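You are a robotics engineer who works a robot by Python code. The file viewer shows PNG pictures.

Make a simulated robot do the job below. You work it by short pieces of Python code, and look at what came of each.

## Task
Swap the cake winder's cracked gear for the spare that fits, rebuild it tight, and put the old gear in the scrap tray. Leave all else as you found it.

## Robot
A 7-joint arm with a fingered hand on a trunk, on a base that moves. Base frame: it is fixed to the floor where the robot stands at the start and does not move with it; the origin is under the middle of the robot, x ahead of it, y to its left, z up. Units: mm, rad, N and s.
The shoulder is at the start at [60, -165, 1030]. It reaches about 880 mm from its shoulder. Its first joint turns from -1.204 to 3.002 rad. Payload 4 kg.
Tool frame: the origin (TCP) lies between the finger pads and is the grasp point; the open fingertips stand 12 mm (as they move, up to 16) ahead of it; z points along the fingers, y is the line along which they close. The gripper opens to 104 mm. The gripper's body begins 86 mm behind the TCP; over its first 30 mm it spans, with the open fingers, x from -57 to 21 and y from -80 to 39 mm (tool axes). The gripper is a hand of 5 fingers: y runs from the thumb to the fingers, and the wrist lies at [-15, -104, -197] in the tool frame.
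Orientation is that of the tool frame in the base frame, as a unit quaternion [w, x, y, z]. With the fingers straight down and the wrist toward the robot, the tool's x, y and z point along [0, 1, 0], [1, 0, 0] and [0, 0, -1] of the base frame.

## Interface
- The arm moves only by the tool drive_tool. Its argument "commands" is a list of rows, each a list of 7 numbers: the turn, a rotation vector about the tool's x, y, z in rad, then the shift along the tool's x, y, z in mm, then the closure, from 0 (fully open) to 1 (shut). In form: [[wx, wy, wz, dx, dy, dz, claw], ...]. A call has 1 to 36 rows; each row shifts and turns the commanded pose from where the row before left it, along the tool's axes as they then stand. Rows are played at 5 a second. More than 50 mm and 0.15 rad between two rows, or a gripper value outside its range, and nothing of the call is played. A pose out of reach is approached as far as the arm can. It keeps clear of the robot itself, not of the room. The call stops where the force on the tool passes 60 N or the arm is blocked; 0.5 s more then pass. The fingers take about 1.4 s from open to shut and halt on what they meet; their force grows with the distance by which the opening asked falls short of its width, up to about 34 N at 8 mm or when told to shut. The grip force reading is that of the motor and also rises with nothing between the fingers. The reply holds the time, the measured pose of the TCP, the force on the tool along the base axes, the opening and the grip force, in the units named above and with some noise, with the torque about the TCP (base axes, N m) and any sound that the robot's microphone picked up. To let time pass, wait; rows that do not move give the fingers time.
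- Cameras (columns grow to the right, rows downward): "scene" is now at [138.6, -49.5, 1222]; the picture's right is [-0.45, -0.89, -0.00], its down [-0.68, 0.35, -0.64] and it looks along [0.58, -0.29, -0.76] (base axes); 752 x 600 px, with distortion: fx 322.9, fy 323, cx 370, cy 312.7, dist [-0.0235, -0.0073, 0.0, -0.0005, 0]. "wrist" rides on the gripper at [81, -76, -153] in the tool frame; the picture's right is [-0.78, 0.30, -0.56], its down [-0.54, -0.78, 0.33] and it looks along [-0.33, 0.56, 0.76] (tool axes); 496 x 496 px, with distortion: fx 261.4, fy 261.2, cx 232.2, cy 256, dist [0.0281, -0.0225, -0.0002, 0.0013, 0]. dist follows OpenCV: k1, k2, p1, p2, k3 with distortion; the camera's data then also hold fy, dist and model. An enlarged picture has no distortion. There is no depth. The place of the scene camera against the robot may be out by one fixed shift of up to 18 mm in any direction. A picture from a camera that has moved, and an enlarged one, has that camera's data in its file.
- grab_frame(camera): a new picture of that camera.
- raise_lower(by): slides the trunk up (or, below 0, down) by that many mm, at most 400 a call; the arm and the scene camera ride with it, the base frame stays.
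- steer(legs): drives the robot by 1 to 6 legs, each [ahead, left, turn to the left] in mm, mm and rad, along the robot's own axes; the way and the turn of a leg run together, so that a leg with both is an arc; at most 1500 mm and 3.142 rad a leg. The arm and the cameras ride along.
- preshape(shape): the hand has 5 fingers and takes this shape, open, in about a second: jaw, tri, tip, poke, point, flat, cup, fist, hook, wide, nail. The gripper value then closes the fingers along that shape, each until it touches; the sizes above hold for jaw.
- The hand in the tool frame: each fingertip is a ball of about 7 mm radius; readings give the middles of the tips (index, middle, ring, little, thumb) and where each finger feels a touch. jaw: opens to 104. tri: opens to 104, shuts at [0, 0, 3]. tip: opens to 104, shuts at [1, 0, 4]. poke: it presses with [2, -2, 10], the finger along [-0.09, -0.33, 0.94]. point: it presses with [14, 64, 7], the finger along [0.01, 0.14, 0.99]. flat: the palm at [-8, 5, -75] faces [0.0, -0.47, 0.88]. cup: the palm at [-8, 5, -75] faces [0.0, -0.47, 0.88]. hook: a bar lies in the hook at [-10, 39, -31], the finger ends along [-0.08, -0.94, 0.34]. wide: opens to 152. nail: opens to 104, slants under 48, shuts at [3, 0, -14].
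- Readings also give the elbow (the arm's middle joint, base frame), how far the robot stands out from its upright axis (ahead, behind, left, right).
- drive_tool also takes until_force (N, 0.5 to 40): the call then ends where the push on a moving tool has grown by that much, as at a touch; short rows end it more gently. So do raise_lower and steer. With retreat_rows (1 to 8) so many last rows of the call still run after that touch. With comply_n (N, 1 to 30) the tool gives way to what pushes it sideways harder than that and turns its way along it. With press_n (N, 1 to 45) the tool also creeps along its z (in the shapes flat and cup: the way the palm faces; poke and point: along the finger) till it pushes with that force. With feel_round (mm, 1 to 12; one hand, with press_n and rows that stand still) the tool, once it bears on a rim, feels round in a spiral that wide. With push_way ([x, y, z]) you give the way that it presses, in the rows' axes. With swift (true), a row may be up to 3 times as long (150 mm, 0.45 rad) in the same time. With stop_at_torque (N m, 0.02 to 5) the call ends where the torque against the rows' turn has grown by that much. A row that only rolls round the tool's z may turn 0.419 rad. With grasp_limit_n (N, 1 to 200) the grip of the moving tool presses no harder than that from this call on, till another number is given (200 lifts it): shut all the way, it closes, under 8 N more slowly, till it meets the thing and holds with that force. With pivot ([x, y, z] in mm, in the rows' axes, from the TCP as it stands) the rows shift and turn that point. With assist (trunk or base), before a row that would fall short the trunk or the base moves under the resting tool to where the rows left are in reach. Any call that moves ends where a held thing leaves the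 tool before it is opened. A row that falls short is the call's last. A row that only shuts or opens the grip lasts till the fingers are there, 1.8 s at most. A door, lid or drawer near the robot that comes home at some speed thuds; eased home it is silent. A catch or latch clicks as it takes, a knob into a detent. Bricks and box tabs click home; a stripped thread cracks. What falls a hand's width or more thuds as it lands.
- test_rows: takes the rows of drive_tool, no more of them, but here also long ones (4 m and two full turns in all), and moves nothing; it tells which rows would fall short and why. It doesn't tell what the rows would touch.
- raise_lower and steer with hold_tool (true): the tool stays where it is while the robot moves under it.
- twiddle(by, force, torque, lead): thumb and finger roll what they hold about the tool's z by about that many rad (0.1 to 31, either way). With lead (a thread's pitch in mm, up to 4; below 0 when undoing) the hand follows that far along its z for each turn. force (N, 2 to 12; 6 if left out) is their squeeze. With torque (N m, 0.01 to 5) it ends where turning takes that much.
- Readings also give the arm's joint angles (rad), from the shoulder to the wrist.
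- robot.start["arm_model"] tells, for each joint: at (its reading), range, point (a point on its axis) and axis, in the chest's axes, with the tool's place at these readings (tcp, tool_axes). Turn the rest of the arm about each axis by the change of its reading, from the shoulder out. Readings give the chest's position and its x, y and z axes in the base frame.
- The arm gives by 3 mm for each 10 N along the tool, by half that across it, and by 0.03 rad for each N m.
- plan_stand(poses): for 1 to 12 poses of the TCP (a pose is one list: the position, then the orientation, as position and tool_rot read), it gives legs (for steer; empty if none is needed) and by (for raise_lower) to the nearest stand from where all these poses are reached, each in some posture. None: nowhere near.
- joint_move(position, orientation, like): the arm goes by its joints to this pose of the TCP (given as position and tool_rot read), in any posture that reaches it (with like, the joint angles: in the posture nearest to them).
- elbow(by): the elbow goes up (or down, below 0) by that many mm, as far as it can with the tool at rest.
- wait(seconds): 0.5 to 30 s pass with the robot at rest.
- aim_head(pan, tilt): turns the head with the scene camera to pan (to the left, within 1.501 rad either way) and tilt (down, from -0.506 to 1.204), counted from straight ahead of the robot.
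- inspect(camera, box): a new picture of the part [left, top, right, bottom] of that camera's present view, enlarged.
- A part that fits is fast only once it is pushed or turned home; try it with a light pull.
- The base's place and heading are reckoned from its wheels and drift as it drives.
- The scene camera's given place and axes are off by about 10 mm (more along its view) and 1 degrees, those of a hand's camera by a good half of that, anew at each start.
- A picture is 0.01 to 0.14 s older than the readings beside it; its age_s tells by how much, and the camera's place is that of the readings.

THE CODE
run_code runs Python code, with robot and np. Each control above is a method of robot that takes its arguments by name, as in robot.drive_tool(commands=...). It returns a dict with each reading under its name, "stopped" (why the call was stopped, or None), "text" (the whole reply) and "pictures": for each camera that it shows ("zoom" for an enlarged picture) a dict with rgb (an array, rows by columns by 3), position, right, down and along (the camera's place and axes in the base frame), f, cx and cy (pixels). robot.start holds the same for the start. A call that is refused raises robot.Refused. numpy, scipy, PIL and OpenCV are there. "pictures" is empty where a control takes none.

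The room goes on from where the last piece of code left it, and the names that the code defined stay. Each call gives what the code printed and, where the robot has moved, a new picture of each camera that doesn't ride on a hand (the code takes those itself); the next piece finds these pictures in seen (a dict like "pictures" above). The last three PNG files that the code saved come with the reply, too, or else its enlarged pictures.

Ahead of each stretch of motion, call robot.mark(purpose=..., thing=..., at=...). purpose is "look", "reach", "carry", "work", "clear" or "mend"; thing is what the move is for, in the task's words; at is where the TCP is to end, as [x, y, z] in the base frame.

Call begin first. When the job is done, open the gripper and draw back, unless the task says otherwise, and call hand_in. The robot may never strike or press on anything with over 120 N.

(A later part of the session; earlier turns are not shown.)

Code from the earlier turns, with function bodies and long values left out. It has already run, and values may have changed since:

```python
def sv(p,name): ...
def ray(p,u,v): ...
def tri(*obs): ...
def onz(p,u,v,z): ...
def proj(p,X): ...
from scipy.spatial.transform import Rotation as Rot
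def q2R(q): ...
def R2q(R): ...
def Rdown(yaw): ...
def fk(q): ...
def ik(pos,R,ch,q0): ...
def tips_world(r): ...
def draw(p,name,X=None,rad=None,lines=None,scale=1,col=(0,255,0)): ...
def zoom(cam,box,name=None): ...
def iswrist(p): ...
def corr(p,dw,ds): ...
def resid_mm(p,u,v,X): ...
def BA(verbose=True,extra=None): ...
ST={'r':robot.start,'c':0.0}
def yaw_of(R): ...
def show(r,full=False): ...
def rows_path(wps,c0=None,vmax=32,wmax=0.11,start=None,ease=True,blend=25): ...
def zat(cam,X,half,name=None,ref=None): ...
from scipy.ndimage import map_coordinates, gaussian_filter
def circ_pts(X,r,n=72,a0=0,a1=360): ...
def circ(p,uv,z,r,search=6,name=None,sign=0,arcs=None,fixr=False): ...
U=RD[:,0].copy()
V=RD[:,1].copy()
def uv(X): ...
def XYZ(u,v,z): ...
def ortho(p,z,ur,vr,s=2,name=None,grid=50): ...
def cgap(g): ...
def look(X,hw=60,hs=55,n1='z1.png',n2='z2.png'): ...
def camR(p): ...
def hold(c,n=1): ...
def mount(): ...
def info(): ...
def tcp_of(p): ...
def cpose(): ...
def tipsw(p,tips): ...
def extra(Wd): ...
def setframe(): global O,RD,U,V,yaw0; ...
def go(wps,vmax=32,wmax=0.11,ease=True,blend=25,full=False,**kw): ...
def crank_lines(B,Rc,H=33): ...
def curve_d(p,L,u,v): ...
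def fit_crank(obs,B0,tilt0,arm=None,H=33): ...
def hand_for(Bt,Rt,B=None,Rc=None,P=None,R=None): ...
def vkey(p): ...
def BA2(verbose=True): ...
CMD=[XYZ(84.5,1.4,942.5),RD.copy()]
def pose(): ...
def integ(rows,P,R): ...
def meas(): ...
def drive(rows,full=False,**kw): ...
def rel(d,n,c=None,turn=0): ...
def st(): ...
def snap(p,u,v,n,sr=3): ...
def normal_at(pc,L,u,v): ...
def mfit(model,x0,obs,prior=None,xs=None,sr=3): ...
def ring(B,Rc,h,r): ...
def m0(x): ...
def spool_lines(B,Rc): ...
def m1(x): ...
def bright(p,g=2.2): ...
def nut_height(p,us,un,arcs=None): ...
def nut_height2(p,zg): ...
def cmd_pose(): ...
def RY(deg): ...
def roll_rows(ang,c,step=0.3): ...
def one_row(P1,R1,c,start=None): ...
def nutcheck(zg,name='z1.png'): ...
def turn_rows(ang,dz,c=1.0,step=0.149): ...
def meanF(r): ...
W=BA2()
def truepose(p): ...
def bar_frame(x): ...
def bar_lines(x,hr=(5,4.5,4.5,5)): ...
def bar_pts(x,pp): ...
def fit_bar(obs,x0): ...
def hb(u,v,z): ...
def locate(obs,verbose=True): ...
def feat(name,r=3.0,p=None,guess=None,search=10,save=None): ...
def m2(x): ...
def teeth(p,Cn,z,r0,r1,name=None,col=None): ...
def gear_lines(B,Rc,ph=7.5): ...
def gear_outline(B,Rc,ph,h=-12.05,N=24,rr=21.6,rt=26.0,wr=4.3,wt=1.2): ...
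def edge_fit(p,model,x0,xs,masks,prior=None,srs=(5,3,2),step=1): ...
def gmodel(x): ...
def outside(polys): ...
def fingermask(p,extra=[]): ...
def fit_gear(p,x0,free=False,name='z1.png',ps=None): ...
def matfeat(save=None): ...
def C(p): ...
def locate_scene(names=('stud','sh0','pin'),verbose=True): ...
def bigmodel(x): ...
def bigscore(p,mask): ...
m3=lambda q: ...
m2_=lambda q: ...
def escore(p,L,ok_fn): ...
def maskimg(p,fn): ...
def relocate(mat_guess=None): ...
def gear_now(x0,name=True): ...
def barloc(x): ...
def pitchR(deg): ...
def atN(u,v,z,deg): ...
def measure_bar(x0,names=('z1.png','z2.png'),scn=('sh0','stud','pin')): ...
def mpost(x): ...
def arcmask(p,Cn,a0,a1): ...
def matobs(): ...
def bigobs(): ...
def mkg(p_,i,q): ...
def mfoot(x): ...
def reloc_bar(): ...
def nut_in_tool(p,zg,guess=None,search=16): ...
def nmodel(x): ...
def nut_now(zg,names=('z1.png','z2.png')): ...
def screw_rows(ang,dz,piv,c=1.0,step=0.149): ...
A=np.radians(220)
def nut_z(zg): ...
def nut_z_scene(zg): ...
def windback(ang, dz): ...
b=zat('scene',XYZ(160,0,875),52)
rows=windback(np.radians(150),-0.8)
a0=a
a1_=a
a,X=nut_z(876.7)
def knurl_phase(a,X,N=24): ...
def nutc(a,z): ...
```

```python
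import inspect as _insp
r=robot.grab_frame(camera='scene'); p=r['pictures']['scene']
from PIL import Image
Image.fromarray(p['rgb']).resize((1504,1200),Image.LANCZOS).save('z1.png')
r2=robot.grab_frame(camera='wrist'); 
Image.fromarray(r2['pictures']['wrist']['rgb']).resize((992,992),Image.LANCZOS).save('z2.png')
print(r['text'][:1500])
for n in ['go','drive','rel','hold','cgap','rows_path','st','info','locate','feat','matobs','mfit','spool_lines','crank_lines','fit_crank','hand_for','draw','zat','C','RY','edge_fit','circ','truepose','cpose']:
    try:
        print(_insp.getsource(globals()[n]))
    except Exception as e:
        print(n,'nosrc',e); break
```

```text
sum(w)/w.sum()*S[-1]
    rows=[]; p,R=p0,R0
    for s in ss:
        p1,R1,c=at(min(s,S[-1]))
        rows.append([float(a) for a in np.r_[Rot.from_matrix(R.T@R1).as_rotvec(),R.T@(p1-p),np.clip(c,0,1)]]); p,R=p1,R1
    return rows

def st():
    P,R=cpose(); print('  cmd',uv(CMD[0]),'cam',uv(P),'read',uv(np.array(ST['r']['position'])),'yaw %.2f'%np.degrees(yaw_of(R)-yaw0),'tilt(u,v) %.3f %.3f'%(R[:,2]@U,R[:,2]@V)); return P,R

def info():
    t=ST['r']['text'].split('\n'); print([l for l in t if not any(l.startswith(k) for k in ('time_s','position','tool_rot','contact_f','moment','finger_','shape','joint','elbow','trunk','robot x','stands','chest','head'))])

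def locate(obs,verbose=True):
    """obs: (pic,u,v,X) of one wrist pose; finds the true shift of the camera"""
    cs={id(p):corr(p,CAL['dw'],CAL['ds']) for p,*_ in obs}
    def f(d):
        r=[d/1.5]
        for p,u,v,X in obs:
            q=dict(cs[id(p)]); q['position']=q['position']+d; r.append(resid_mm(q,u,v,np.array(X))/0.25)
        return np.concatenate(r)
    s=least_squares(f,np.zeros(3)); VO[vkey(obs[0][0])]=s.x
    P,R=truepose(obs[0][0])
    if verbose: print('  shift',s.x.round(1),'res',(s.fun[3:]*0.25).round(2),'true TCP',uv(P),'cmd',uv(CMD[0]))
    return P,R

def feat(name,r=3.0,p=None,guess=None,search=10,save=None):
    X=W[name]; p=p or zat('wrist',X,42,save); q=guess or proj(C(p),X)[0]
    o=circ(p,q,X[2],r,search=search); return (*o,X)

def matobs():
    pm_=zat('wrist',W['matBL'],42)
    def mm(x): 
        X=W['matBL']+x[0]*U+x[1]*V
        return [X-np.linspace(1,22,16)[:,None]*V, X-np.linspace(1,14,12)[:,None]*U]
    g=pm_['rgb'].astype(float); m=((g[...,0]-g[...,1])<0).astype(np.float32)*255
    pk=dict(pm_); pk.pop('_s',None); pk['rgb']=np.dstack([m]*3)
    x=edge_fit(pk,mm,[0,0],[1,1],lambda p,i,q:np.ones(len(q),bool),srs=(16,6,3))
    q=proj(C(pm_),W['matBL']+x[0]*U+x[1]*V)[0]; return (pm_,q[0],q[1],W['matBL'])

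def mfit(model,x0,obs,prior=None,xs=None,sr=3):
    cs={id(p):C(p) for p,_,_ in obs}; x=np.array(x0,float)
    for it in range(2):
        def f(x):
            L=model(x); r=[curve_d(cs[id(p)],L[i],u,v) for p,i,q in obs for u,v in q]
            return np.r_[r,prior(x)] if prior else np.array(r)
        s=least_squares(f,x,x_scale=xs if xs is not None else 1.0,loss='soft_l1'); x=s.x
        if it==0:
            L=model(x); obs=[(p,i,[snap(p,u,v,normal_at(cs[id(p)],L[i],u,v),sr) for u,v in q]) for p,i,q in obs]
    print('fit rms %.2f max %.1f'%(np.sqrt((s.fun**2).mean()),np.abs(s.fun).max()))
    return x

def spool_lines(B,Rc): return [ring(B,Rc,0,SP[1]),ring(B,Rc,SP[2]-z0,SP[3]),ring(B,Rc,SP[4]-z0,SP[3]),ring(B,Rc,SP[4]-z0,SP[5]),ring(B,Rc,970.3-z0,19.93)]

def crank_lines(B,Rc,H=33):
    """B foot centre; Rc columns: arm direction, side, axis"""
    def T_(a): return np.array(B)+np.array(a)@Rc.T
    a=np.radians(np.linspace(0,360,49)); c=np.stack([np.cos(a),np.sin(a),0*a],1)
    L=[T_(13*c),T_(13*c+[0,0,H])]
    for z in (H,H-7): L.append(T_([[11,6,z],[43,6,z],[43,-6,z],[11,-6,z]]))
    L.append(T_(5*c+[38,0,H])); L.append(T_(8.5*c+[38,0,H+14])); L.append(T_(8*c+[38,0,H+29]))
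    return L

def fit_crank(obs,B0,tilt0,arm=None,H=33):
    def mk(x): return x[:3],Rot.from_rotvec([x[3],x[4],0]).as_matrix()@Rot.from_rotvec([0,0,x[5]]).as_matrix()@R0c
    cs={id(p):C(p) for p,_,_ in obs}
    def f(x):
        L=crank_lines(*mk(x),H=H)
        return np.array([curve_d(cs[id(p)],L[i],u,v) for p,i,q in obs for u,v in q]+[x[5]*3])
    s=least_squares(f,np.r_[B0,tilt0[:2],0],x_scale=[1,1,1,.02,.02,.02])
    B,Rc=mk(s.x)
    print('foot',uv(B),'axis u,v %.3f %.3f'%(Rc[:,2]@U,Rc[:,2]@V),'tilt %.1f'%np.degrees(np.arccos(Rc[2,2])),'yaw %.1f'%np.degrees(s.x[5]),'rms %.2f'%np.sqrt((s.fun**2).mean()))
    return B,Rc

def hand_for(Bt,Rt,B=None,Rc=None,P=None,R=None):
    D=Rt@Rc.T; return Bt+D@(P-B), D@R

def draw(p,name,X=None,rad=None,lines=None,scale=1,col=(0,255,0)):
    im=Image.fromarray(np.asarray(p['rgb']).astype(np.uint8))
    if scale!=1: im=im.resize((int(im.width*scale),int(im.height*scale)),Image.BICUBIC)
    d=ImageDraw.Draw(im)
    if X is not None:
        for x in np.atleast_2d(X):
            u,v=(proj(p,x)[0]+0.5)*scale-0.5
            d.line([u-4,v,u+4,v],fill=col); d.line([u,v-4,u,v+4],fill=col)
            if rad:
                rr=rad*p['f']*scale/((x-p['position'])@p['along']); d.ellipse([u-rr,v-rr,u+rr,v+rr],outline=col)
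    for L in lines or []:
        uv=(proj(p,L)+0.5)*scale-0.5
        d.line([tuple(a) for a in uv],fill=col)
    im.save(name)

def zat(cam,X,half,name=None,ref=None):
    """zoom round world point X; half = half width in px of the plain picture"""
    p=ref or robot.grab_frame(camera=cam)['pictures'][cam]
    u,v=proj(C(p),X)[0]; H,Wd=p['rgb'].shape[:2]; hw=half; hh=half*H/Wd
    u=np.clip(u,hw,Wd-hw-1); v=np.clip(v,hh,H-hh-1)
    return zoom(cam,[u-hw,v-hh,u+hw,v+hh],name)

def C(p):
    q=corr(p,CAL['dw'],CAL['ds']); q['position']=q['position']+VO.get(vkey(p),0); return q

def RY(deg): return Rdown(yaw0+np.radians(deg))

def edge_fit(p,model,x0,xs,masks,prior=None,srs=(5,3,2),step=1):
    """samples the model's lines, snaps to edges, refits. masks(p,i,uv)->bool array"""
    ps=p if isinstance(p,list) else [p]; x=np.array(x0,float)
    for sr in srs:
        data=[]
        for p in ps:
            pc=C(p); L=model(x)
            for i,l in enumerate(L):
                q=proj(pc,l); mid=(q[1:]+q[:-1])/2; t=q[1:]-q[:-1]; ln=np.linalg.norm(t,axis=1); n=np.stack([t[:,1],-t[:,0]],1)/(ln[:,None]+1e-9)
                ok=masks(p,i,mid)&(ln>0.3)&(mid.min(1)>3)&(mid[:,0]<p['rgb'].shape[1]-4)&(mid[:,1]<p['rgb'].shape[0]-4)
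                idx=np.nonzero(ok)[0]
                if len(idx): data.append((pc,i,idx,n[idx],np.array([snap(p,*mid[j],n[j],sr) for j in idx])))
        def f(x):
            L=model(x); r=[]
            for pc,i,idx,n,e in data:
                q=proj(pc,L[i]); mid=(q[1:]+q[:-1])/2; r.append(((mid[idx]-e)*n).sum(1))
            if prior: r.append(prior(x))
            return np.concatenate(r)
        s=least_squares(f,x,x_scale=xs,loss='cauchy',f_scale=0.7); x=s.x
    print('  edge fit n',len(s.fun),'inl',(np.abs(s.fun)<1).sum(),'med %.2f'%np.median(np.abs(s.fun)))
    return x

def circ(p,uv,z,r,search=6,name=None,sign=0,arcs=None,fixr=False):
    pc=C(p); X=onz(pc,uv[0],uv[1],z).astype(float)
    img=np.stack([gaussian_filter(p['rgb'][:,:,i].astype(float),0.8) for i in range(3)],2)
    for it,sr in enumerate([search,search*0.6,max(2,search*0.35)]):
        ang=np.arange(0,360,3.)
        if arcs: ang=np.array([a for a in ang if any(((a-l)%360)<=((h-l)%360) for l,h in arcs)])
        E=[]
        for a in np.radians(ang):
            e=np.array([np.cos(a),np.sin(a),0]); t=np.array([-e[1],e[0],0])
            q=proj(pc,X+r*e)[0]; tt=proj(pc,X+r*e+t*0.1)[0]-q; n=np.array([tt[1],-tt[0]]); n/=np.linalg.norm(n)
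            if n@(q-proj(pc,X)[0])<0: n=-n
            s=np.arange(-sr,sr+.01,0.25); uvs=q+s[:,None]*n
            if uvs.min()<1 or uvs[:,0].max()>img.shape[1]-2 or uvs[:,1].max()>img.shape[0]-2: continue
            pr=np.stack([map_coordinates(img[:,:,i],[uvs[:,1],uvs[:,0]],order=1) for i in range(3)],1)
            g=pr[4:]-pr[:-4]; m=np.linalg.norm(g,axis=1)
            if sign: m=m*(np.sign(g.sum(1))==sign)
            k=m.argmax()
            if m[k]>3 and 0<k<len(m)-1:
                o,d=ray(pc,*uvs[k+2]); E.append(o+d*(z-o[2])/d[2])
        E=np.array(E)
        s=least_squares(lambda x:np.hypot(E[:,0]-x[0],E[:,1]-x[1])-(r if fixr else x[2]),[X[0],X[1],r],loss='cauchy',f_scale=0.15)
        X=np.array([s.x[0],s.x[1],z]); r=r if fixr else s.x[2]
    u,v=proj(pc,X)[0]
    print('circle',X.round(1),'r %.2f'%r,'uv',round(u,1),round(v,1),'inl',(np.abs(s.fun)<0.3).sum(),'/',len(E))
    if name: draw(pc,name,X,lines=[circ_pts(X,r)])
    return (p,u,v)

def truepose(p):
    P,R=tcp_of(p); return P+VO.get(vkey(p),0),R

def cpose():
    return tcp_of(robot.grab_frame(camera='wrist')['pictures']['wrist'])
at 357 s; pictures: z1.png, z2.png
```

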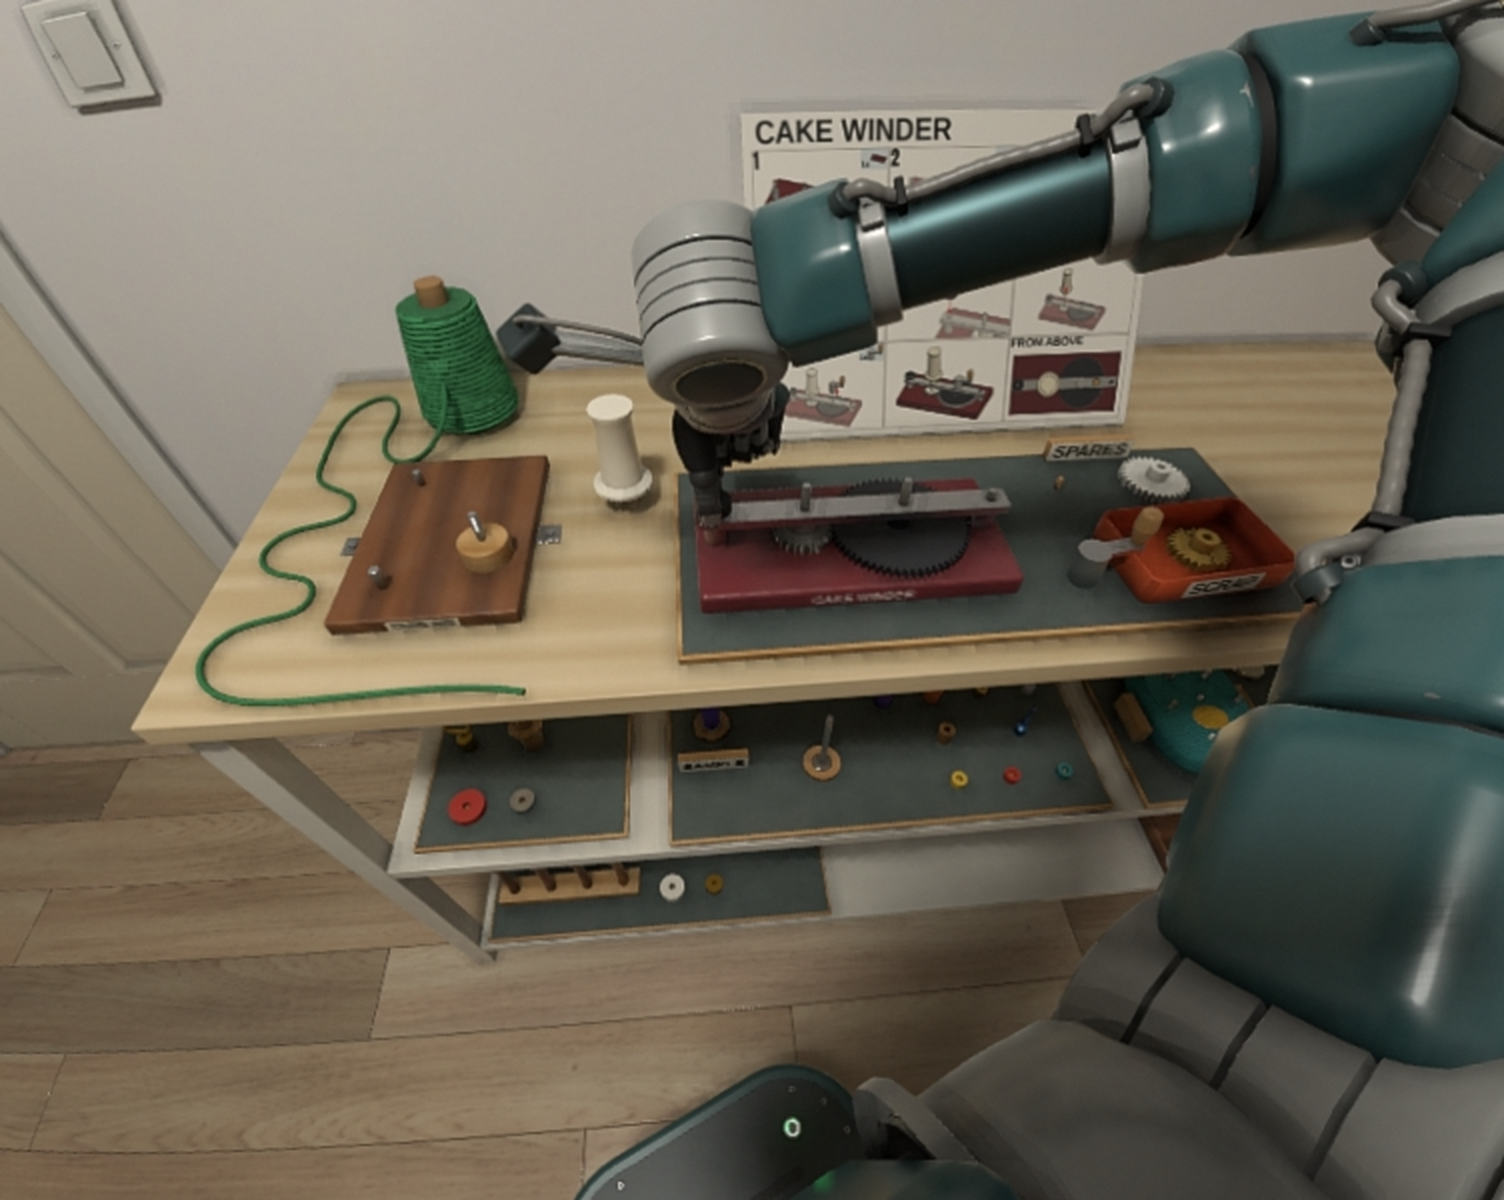

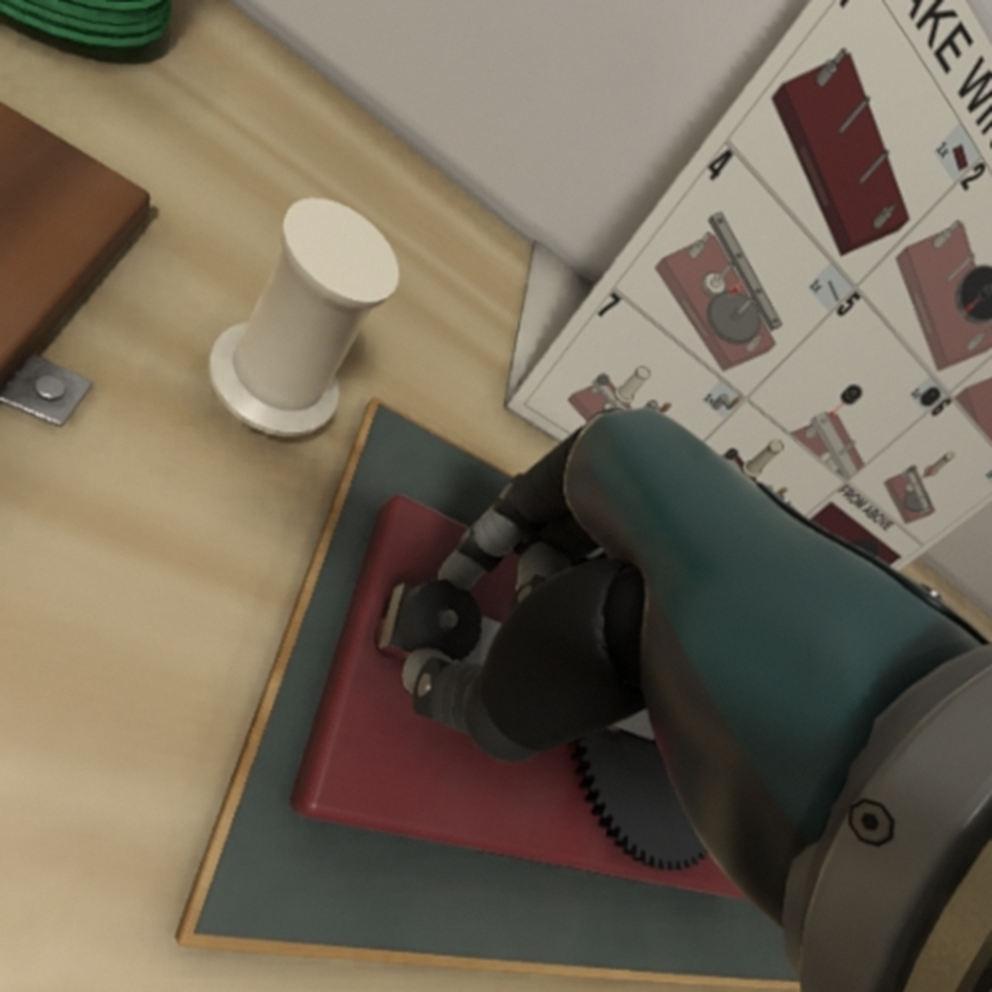

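```python
o=feat('stud',save='z3.png')
P,R=locate([matobs(),o])
Xs=XYZ(244.7,94,909.5)
pz=zat('wrist',Xs,50)
oo=circ(pz,proj(C(pz),Xs)[0],909.5,19.93,search=12,name='z1.png')
print(uv(onz(C(pz),oo[1],oo[2],909.5)))
pz2=zat('wrist',XYZ(244.7,94,860),80)
draw(C(pz2),'z2.png',lines=spool_lines(XYZ(244.7,94,801.4),np.eye(3)),scale=1.5)
```

```text
circle [ 508.4 -221.4  877.8] r 2.98 uv 241.8 248.9 inl 112 / 113
  edge fit n 26 inl 26 med 0.22
  shift [-0.4 -0.2  0.6] res [ 0.06 -0.05 -0.04  0.06] true TCP [160.8   2.6 877.2] cmd [160.4   0.3 876. ]
circle [ 627.1 -180.9  909.5] r 19.76 uv 250.2 250.6 inl 120 / 120
[244.1  93.8 909.5]
at 357 s; pictures: z3.png, z1.png, z2.png
```

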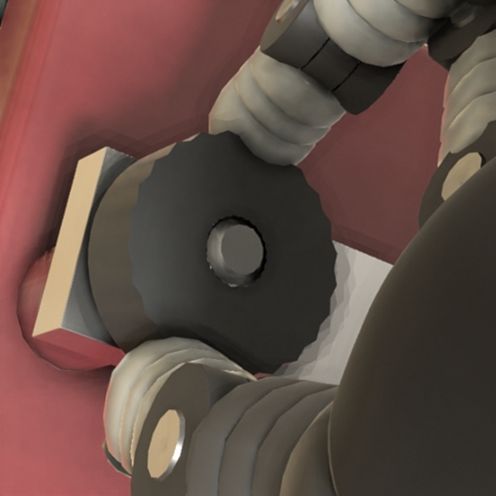

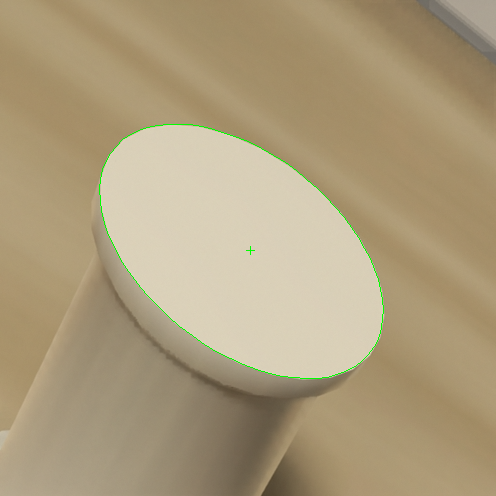

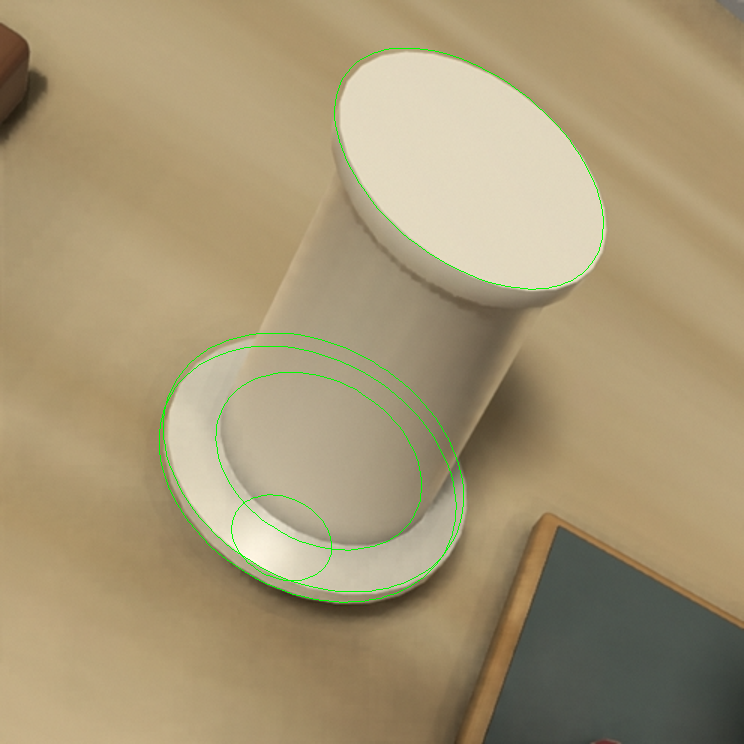

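```python
CMD[0]=XYZ(160.8,2.5,877.0)
robot.mark(purpose='clear',thing='thumb nut',at=[float(a) for a in XYZ(163,5,920)])
drive(hold(cgap(46),1))
tgt=XYZ(244.5,95,938)
robot.mark(purpose='reach',thing='spool',at=[float(a) for a in XYZ(244.5,95,881.6)])
go([(XYZ(162,4,925),RY(-6),cgap(56)),(tgt,RY(0),cgap(90))],blend=25)
r=robot.preshape(shape='tri'); ST['r']=r; ST['c']=0.0; show(r)
st()
o=feat('stud',save='z3.png')
P,R=locate([matobs(),o])
pz=zat('wrist',Xs,70)
oo=circ(pz,proj(C(pz),Xs)[0],909.5,19.93,search=12,name='z1.png')
print(uv(onz(C(pz),oo[1],oo[2],909.5)))
Image.fromarray(robot.grab_frame(camera='wrist')['pictures']['wrist']['rgb']).resize((992,992),Image.LANCZOS).save('z2.png')
```

```text
t 358.4 stop None pos [511.1, -220.9, 877.5] yaw -32.10 z [ 0.006  0.006 -1.   ] F [-0.7, 0.3, 0.3] M [0.0, 0.01, 0.01] gap 47.2 ff 0.2
t 360.5 stop None pos [628.3, -180.5, 936.4] yaw -23.41 z [ 0.002  0.001 -1.   ] F [0.3, 0.3, -0.3] M [0.0, 0.03, -0.01] gap 88.6 ff 0.1
t 361.4 stop None pos [628.6, -180.9, 936.7] yaw -23.57 z [ 0.002  0.001 -1.   ] F [0.0, 1.0, -0.5] M [0.03, -0.01, 0.0] gap 95.1 ff 0.0
  cmd [244.5  95.  938. ] cam [243.2  94.1 938. ] read [244.7  95.2 936.7] yaw -0.56 tilt(u,v) 0.002 0.002
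circle [ 507.2 -221.8  877.8] r 3.30 uv 247.3 376.6 inl 64 / 76
  edge fit n 26 inl 26 med 0.00
  shift [ 0.3 -0.8 -1.3] res [-0.1   0.1   0.1  -0.09] true TCP [242.6  94.7 936.7] cmd [244.5  95.  938. ]
circle [ 626.2 -180.9  909.5] r 19.77 uv 250.5 253.8 inl 109 / 118
[243.8  93.  909.5]
at 361 s; pictures: scene, z3.png, z1.png, z2.png
```

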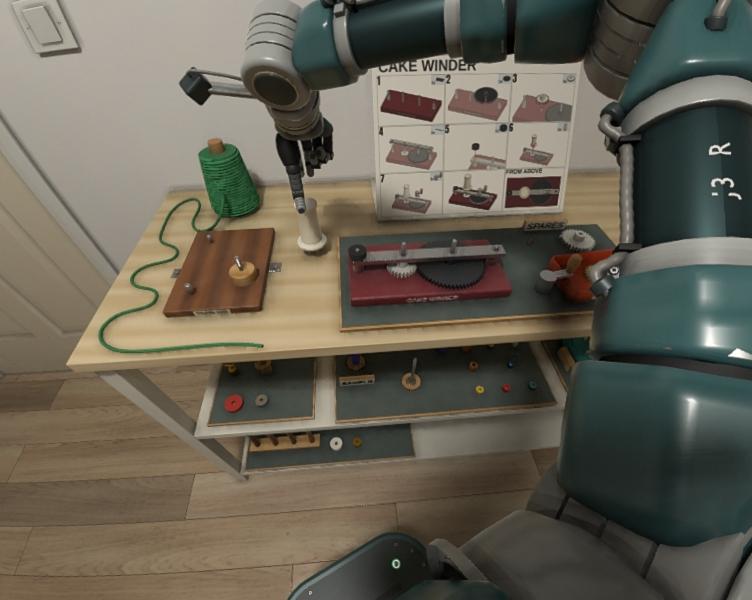

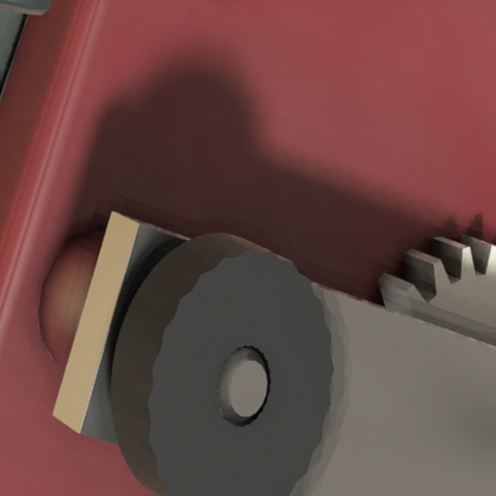

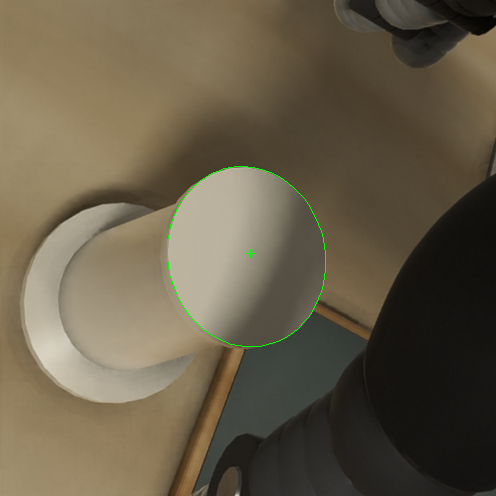

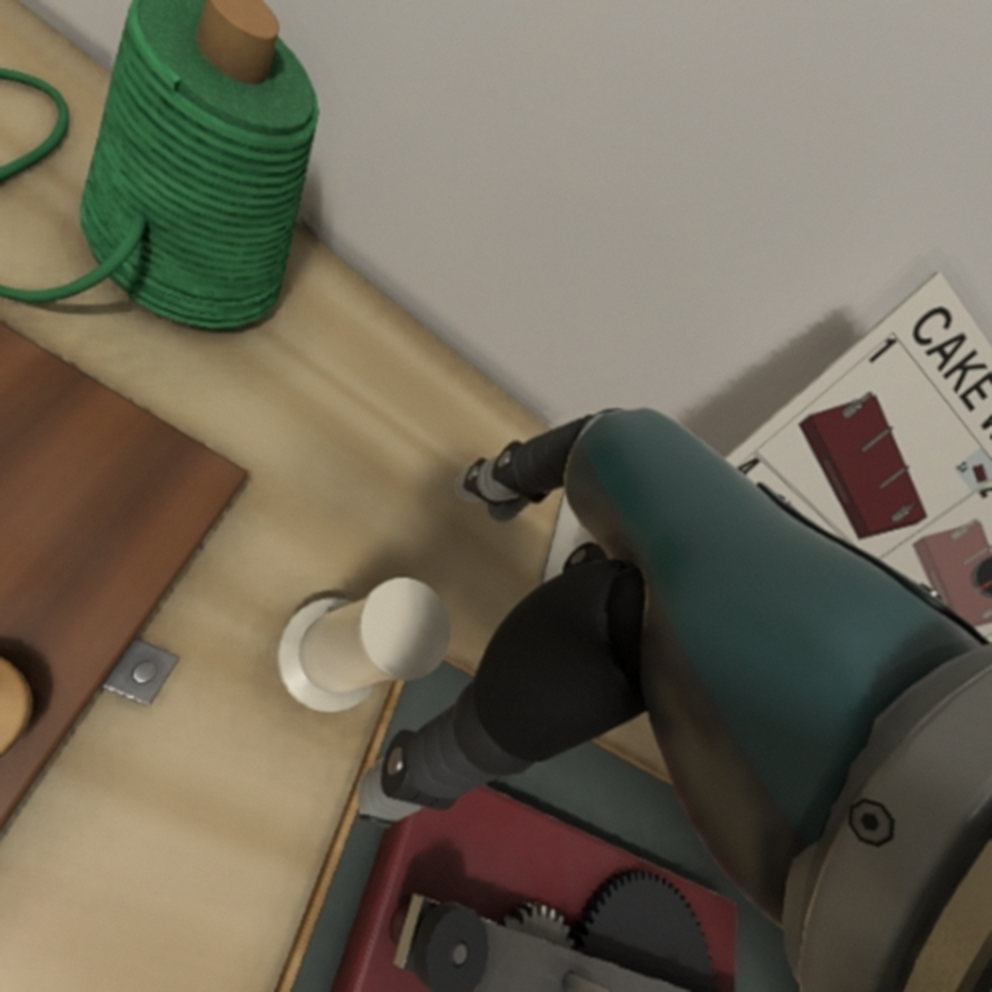

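```python
go([(XYZ(245.3,95,915),RY(0),cgap(74)),(XYZ(245.3,95,882.2),RY(0),cgap(58))],vmax=22,blend=10)
st()
print(ST['r']['text'])
pz=zat('wrist',XYZ(244,94,890),110)
oo=circ(pz,proj(C(pz),Xs)[0],909.5,19.93,search=14,name='z1.png')
print(uv(onz(C(pz),oo[1],oo[2],909.5)))
zat('scene',XYZ(244,94,880),50,'z2.png');
```

```text
t 362.9 stop None pos [628.3, -180.3, 881.8] yaw -23.57 z [ 0.002  0.001 -1.   ] F [-1.0, -0.6, 0.8] M [-0.04, 0.03, -0.01] gap 63.8 ff 0.1
  cmd [245.3  95.  882.2] cam [245.2  96.1 881.2] read [245.2  94.7 881.8] yaw -0.55 tilt(u,v) 0.001 0.002
time_s: 362.9
position: [628.3, -180.3, 881.8]
tool_rot: [0.0, 0.837, 0.548, 0.001]
contact_force: [-1.0, -0.6, 0.8]
moment: [-0.04, 0.03, -0.01]
finger_gap: 63.8
finger_force: 0.1
shape: tri
fingertips: [[8.8, 37.2, 3.9], [-9.0, 37.4, 4.6], [-24.9, -7.6, -55.6], [-35.4, -8.5, -60.6], [-0.6, -39.2, 3.2]]
joint angles: [-0.953, 2.503, 0.853, 1.695, 1.349, -1.082, 1.494]
elbow: [299.4, -355.5, 1179.3]
joints allow a turn about the tool's z of: [0.349, -1.92]
trunk travel left (down, up): [-520.0, 390.0]
robot x, y, heading: [-2.0, -1.4, -0.001]
stands out: [692.0, 240.0, 240.0, 439.0]
chest position: [2.7, -3.5, 1025.2]
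chest axes: [[1.0, 0.0, -0.0028], [0.0, 1.0, 0.0025], [0.0028, -0.0025, 1.0]]
head pan, tilt: [-0.469, 0.867]
circle [ 628.1 -179.9  909.5] r 19.61 uv 284.1 232.7 inl 58 / 70
[245.4  94.3 909.5]
at 363 s; pictures: scene, z1.png, z2.png
```

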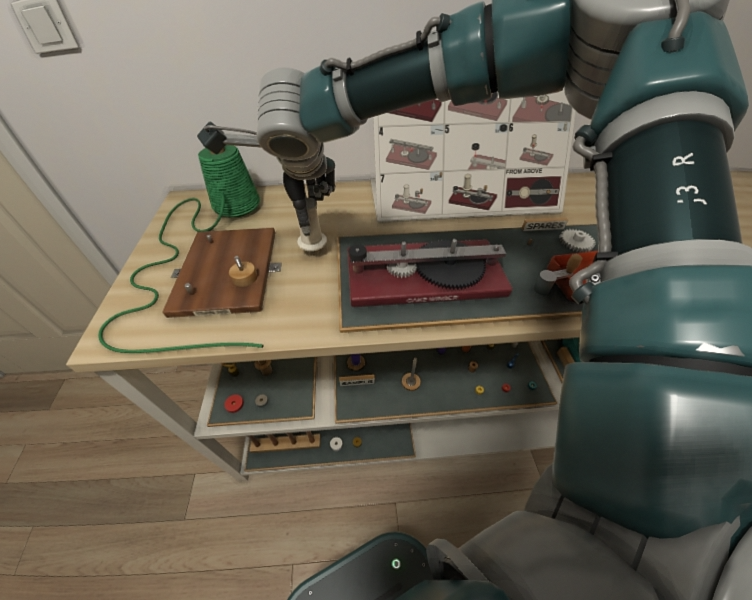

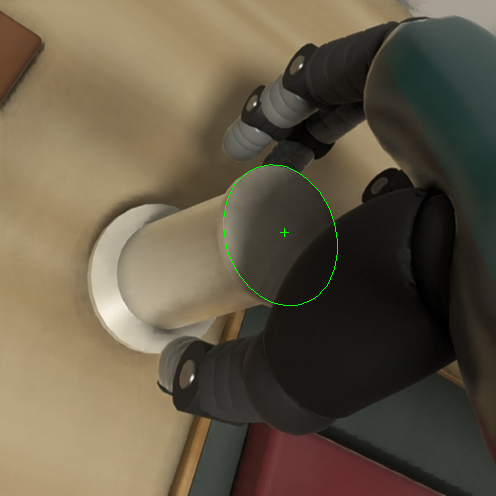

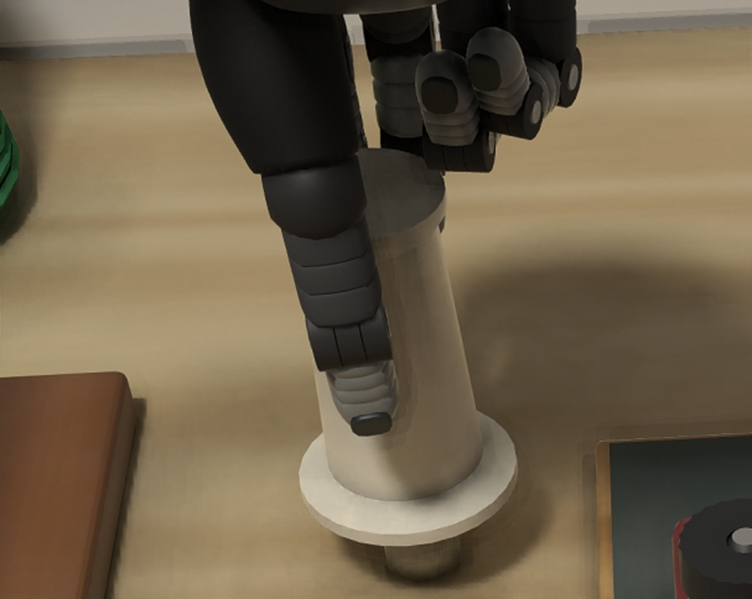

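```python
r=drive(hold(cgap(46),1)+hold(cgap(38),1)+hold(1.0,2),grasp_limit_n=22)
info(); print(r['fingertips'])
st()
pz=zat('wrist',XYZ(244,94,870),110)
draw(C(pz),'z1.png',lines=spool_lines(XYZ(245.3,94.3,801.4),np.eye(3)),scale=2)
zat('scene',XYZ(244,94,860),50,'z2.png');
```

```text
t 365.1 stop None pos [629.2, -179.3, 883.1] yaw -23.57 z [ 0.002  0.001 -1.   ] F [1.0, -0.3, 0.4] M [-0.01, 0.02, -0.01] gap 30.0 ff 22.3
['mean force: [-0.05, 0.02, 0.07]', 'fingertips: [[8.4, 23.1, 2.4], [-8.6, 24.0, 2.6], [-25.7, -6.9, -61.7], [-35.4, -8.3, -66.9], [1.0, -20.2, 2.2]]', 'touch: [[6.3, 18.1, 4.4], [-7.7, 18.9, 3.3], -, -, [-0.5, -14.4, 2.5]]']
[[8.4, 23.1, 2.4], [-8.6, 24.0, 2.6], [-25.7, -6.9, -61.7], [-35.4, -8.3, -66.9], [1.0, -20.2, 2.2]]
  cmd [245.3  95.  882.2] cam [245.4  96.2 881.1] read [246.4  95.1 883.1] yaw -0.56 tilt(u,v) 0.002 0.001
at 365 s; pictures: scene, z1.png, z2.png
```

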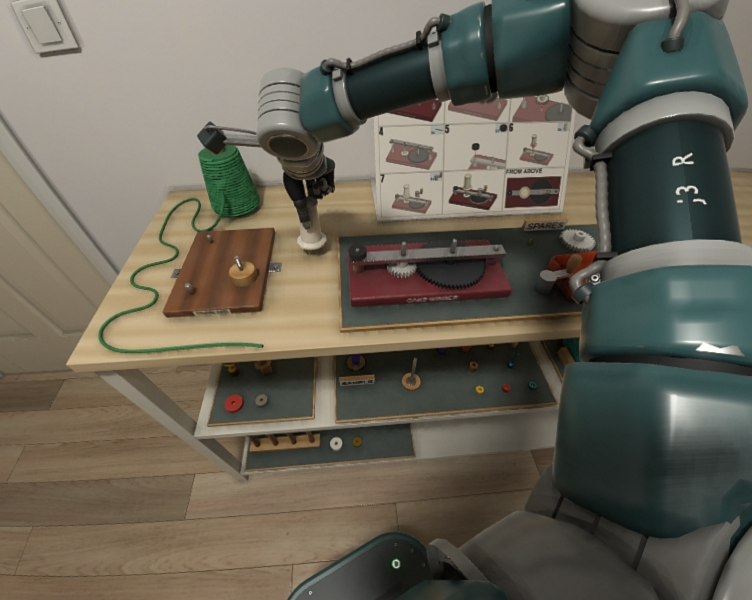

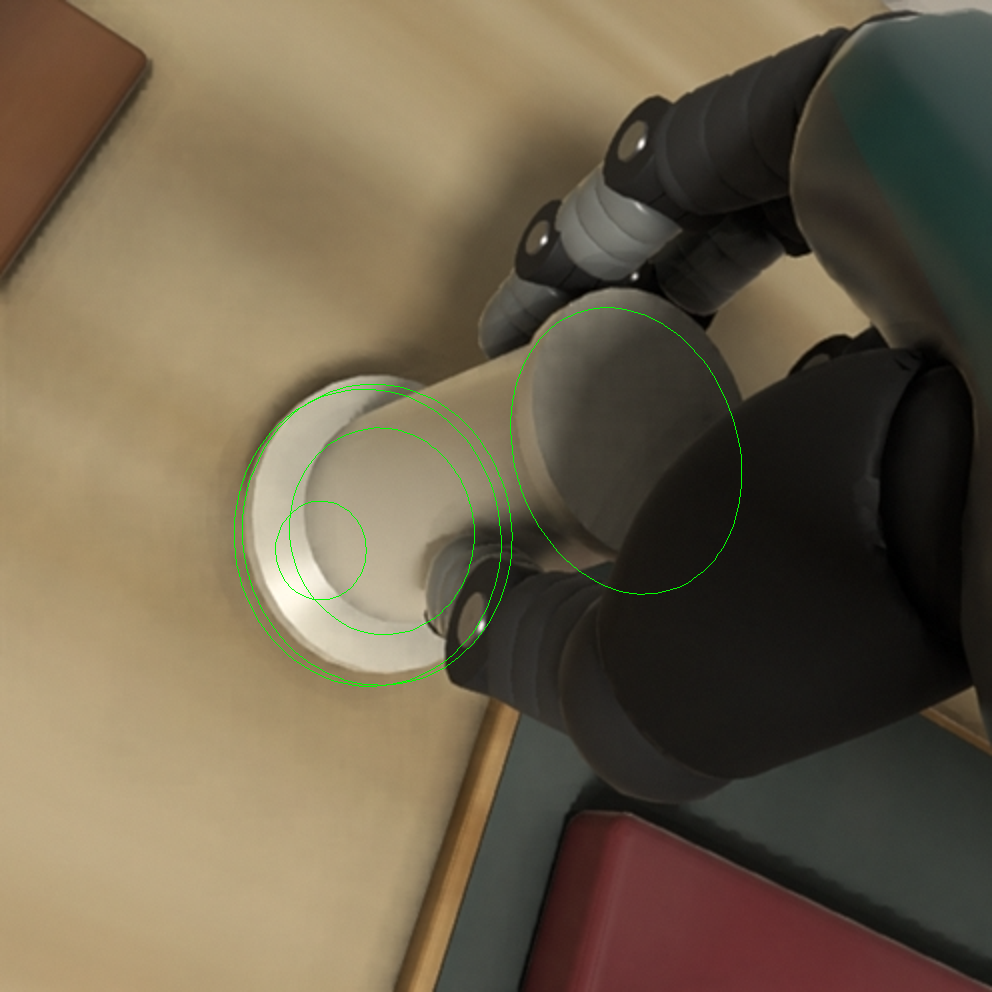

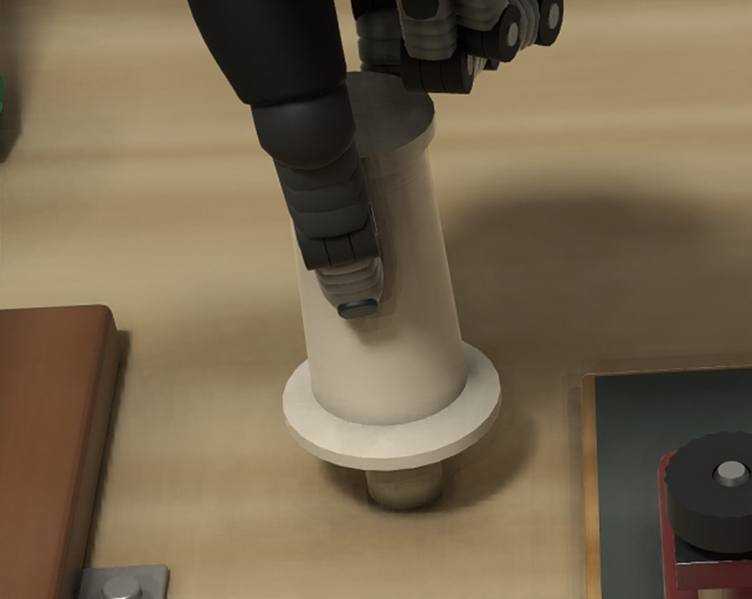

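```python
def mkS(x): return np.array(x[:3]),Rot.from_rotvec([x[3],x[4],0]).as_matrix()
def smask(p,i,q):
    # edges that lie on the white spool
    if i not in (2,4): return np.zeros(len(q),bool)
    return np.ones(len(q),bool)
pw=zat('wrist',XYZ(244,94,870),110)
Pn,Rn=truepose(pw)
obs=[(pw,2,[(150,197),(132,222),(126,262),(137,300),(165,328),(195,336),(185,188),(205,190)]),(pw,4,[(267,175),(283,152),(308,144),(340,154),(362,178),(267,205),(278,245),(297,270)])]
x=mfit(lambda x:spool_lines(*mkS(x)),np.r_[XYZ(244.5,97,801.4),0,0],obs,prior=lambda x:[(x[2]-801.6)*1.0],xs=[1,1,1,.02,.02])
B,Rc=mkS(x); print(uv(B),Rc[:,2]@U,Rc[:,2]@V,'in tool',Rn.T@(B-Pn),Rn.T@Rc[:,2])
draw(C(pw),'z1.png',lines=spool_lines(B,Rc),scale=2)
ps=zat('scene',XYZ(244,94,860),50); draw(C(ps),'z2.png',lines=spool_lines(B,Rc))
```

```text
fit rms 1.05 max 2.9
[245.7  95.8 801. ] -0.015816271493414923 0.03237231684716592 in tool [ 0.185 -0.493 80.17 ] [-0.014  0.034 -0.999]
at 365 s; pictures: z1.png, z2.png
```

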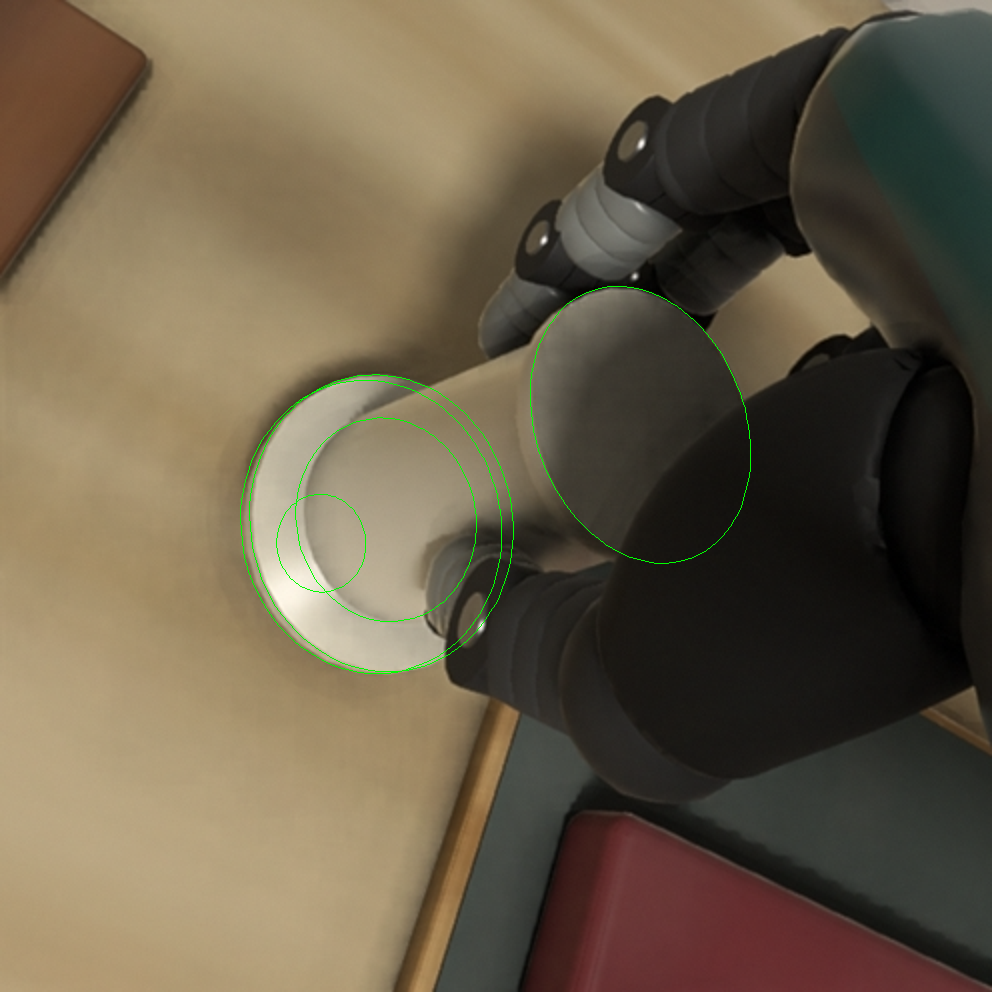

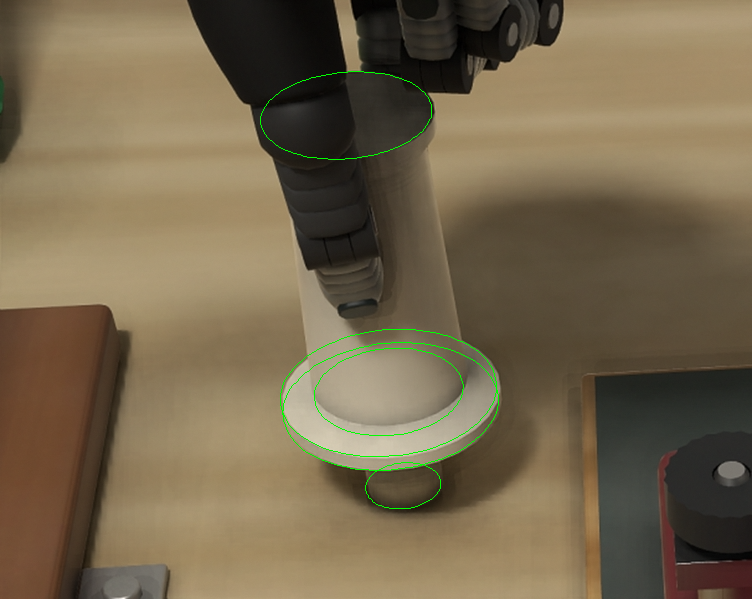

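```python
Bs_tool=Rn.T@(B-Pn); As_tool=Rn.T@Rc[:,2]
def upright(Rh,a_tool):
    a=Rh@a_tool; ax=np.cross(a,[0,0,1.]); return Rot.from_rotvec(ax/np.linalg.norm(ax)*np.arcsin(np.linalg.norm(ax))).as_matrix()@Rh
Rt=upright(RY(0),As_tool)
Pt=W['sh84']+[0,0,9]-Rt@Bs_tool
print(uv(Pt))
robot.mark(purpose='carry',thing='spool',at=[float(a) for a in Pt-[0,0,32]])
go([(XYZ(243,94,925),RY(0),1.0),(XYZ(200,70,978),Rt,1.0),(Pt+[0,0,3],Rt,1.0)],blend=35,vmax=30)
info(); st()
pw=zat('wrist',XYZ(84,0,950),120)
Pn,Rn=truepose(pw)
B=Pn+Rn@Bs_tool; a=Rn@As_tool; x=np.r_[B,-a[1],a[0]]
draw(C(pw),'z1.png',X=W['sh84'],lines=spool_lines(*mkS(x)),scale=2)
ps=zat('scene',XYZ(84,0,925),65); draw(C(ps),'z2.png',X=W['sh84'],lines=spool_lines(*mkS(x)),scale=1.5)
Image.fromarray(robot.grab_frame(camera='wrist')['pictures']['wrist']['rgb']).resize((992,992),Image.LANCZOS).save('z3.png')
```

```text
[ 85.1  -1.9 975.1]
t 367.7 stop None pos [476.1, -289.7, 978.1] yaw -23.50 z [ 0.026 -0.021 -0.999] F [-0.4, 0.8, -1.3] M [-0.03, 0.01, 0.01] gap 29.7 ff 22.0
['fingertips: [[8.4, 23.1, 2.4], [-8.6, 24.0, 2.6], [-24.7, -4.3, -66.3], [-37.3, -5.9, -70.6], [1.0, -20.2, 2.2]]', 'touch: [[7.0, 17.8, 4.0], [-8.5, 18.7, 3.5], -, -, [0.6, -14.9, 2.9]]']
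  cmd [ 85.1  -1.9 978.1] cam [ 84.9  -2.3 976.8] read [ 85.1  -2.9 978.1] yaw -0.70 tilt(u,v) -0.014 0.035
at 368 s; pictures: scene, z1.png, z2.png, z3.png
```

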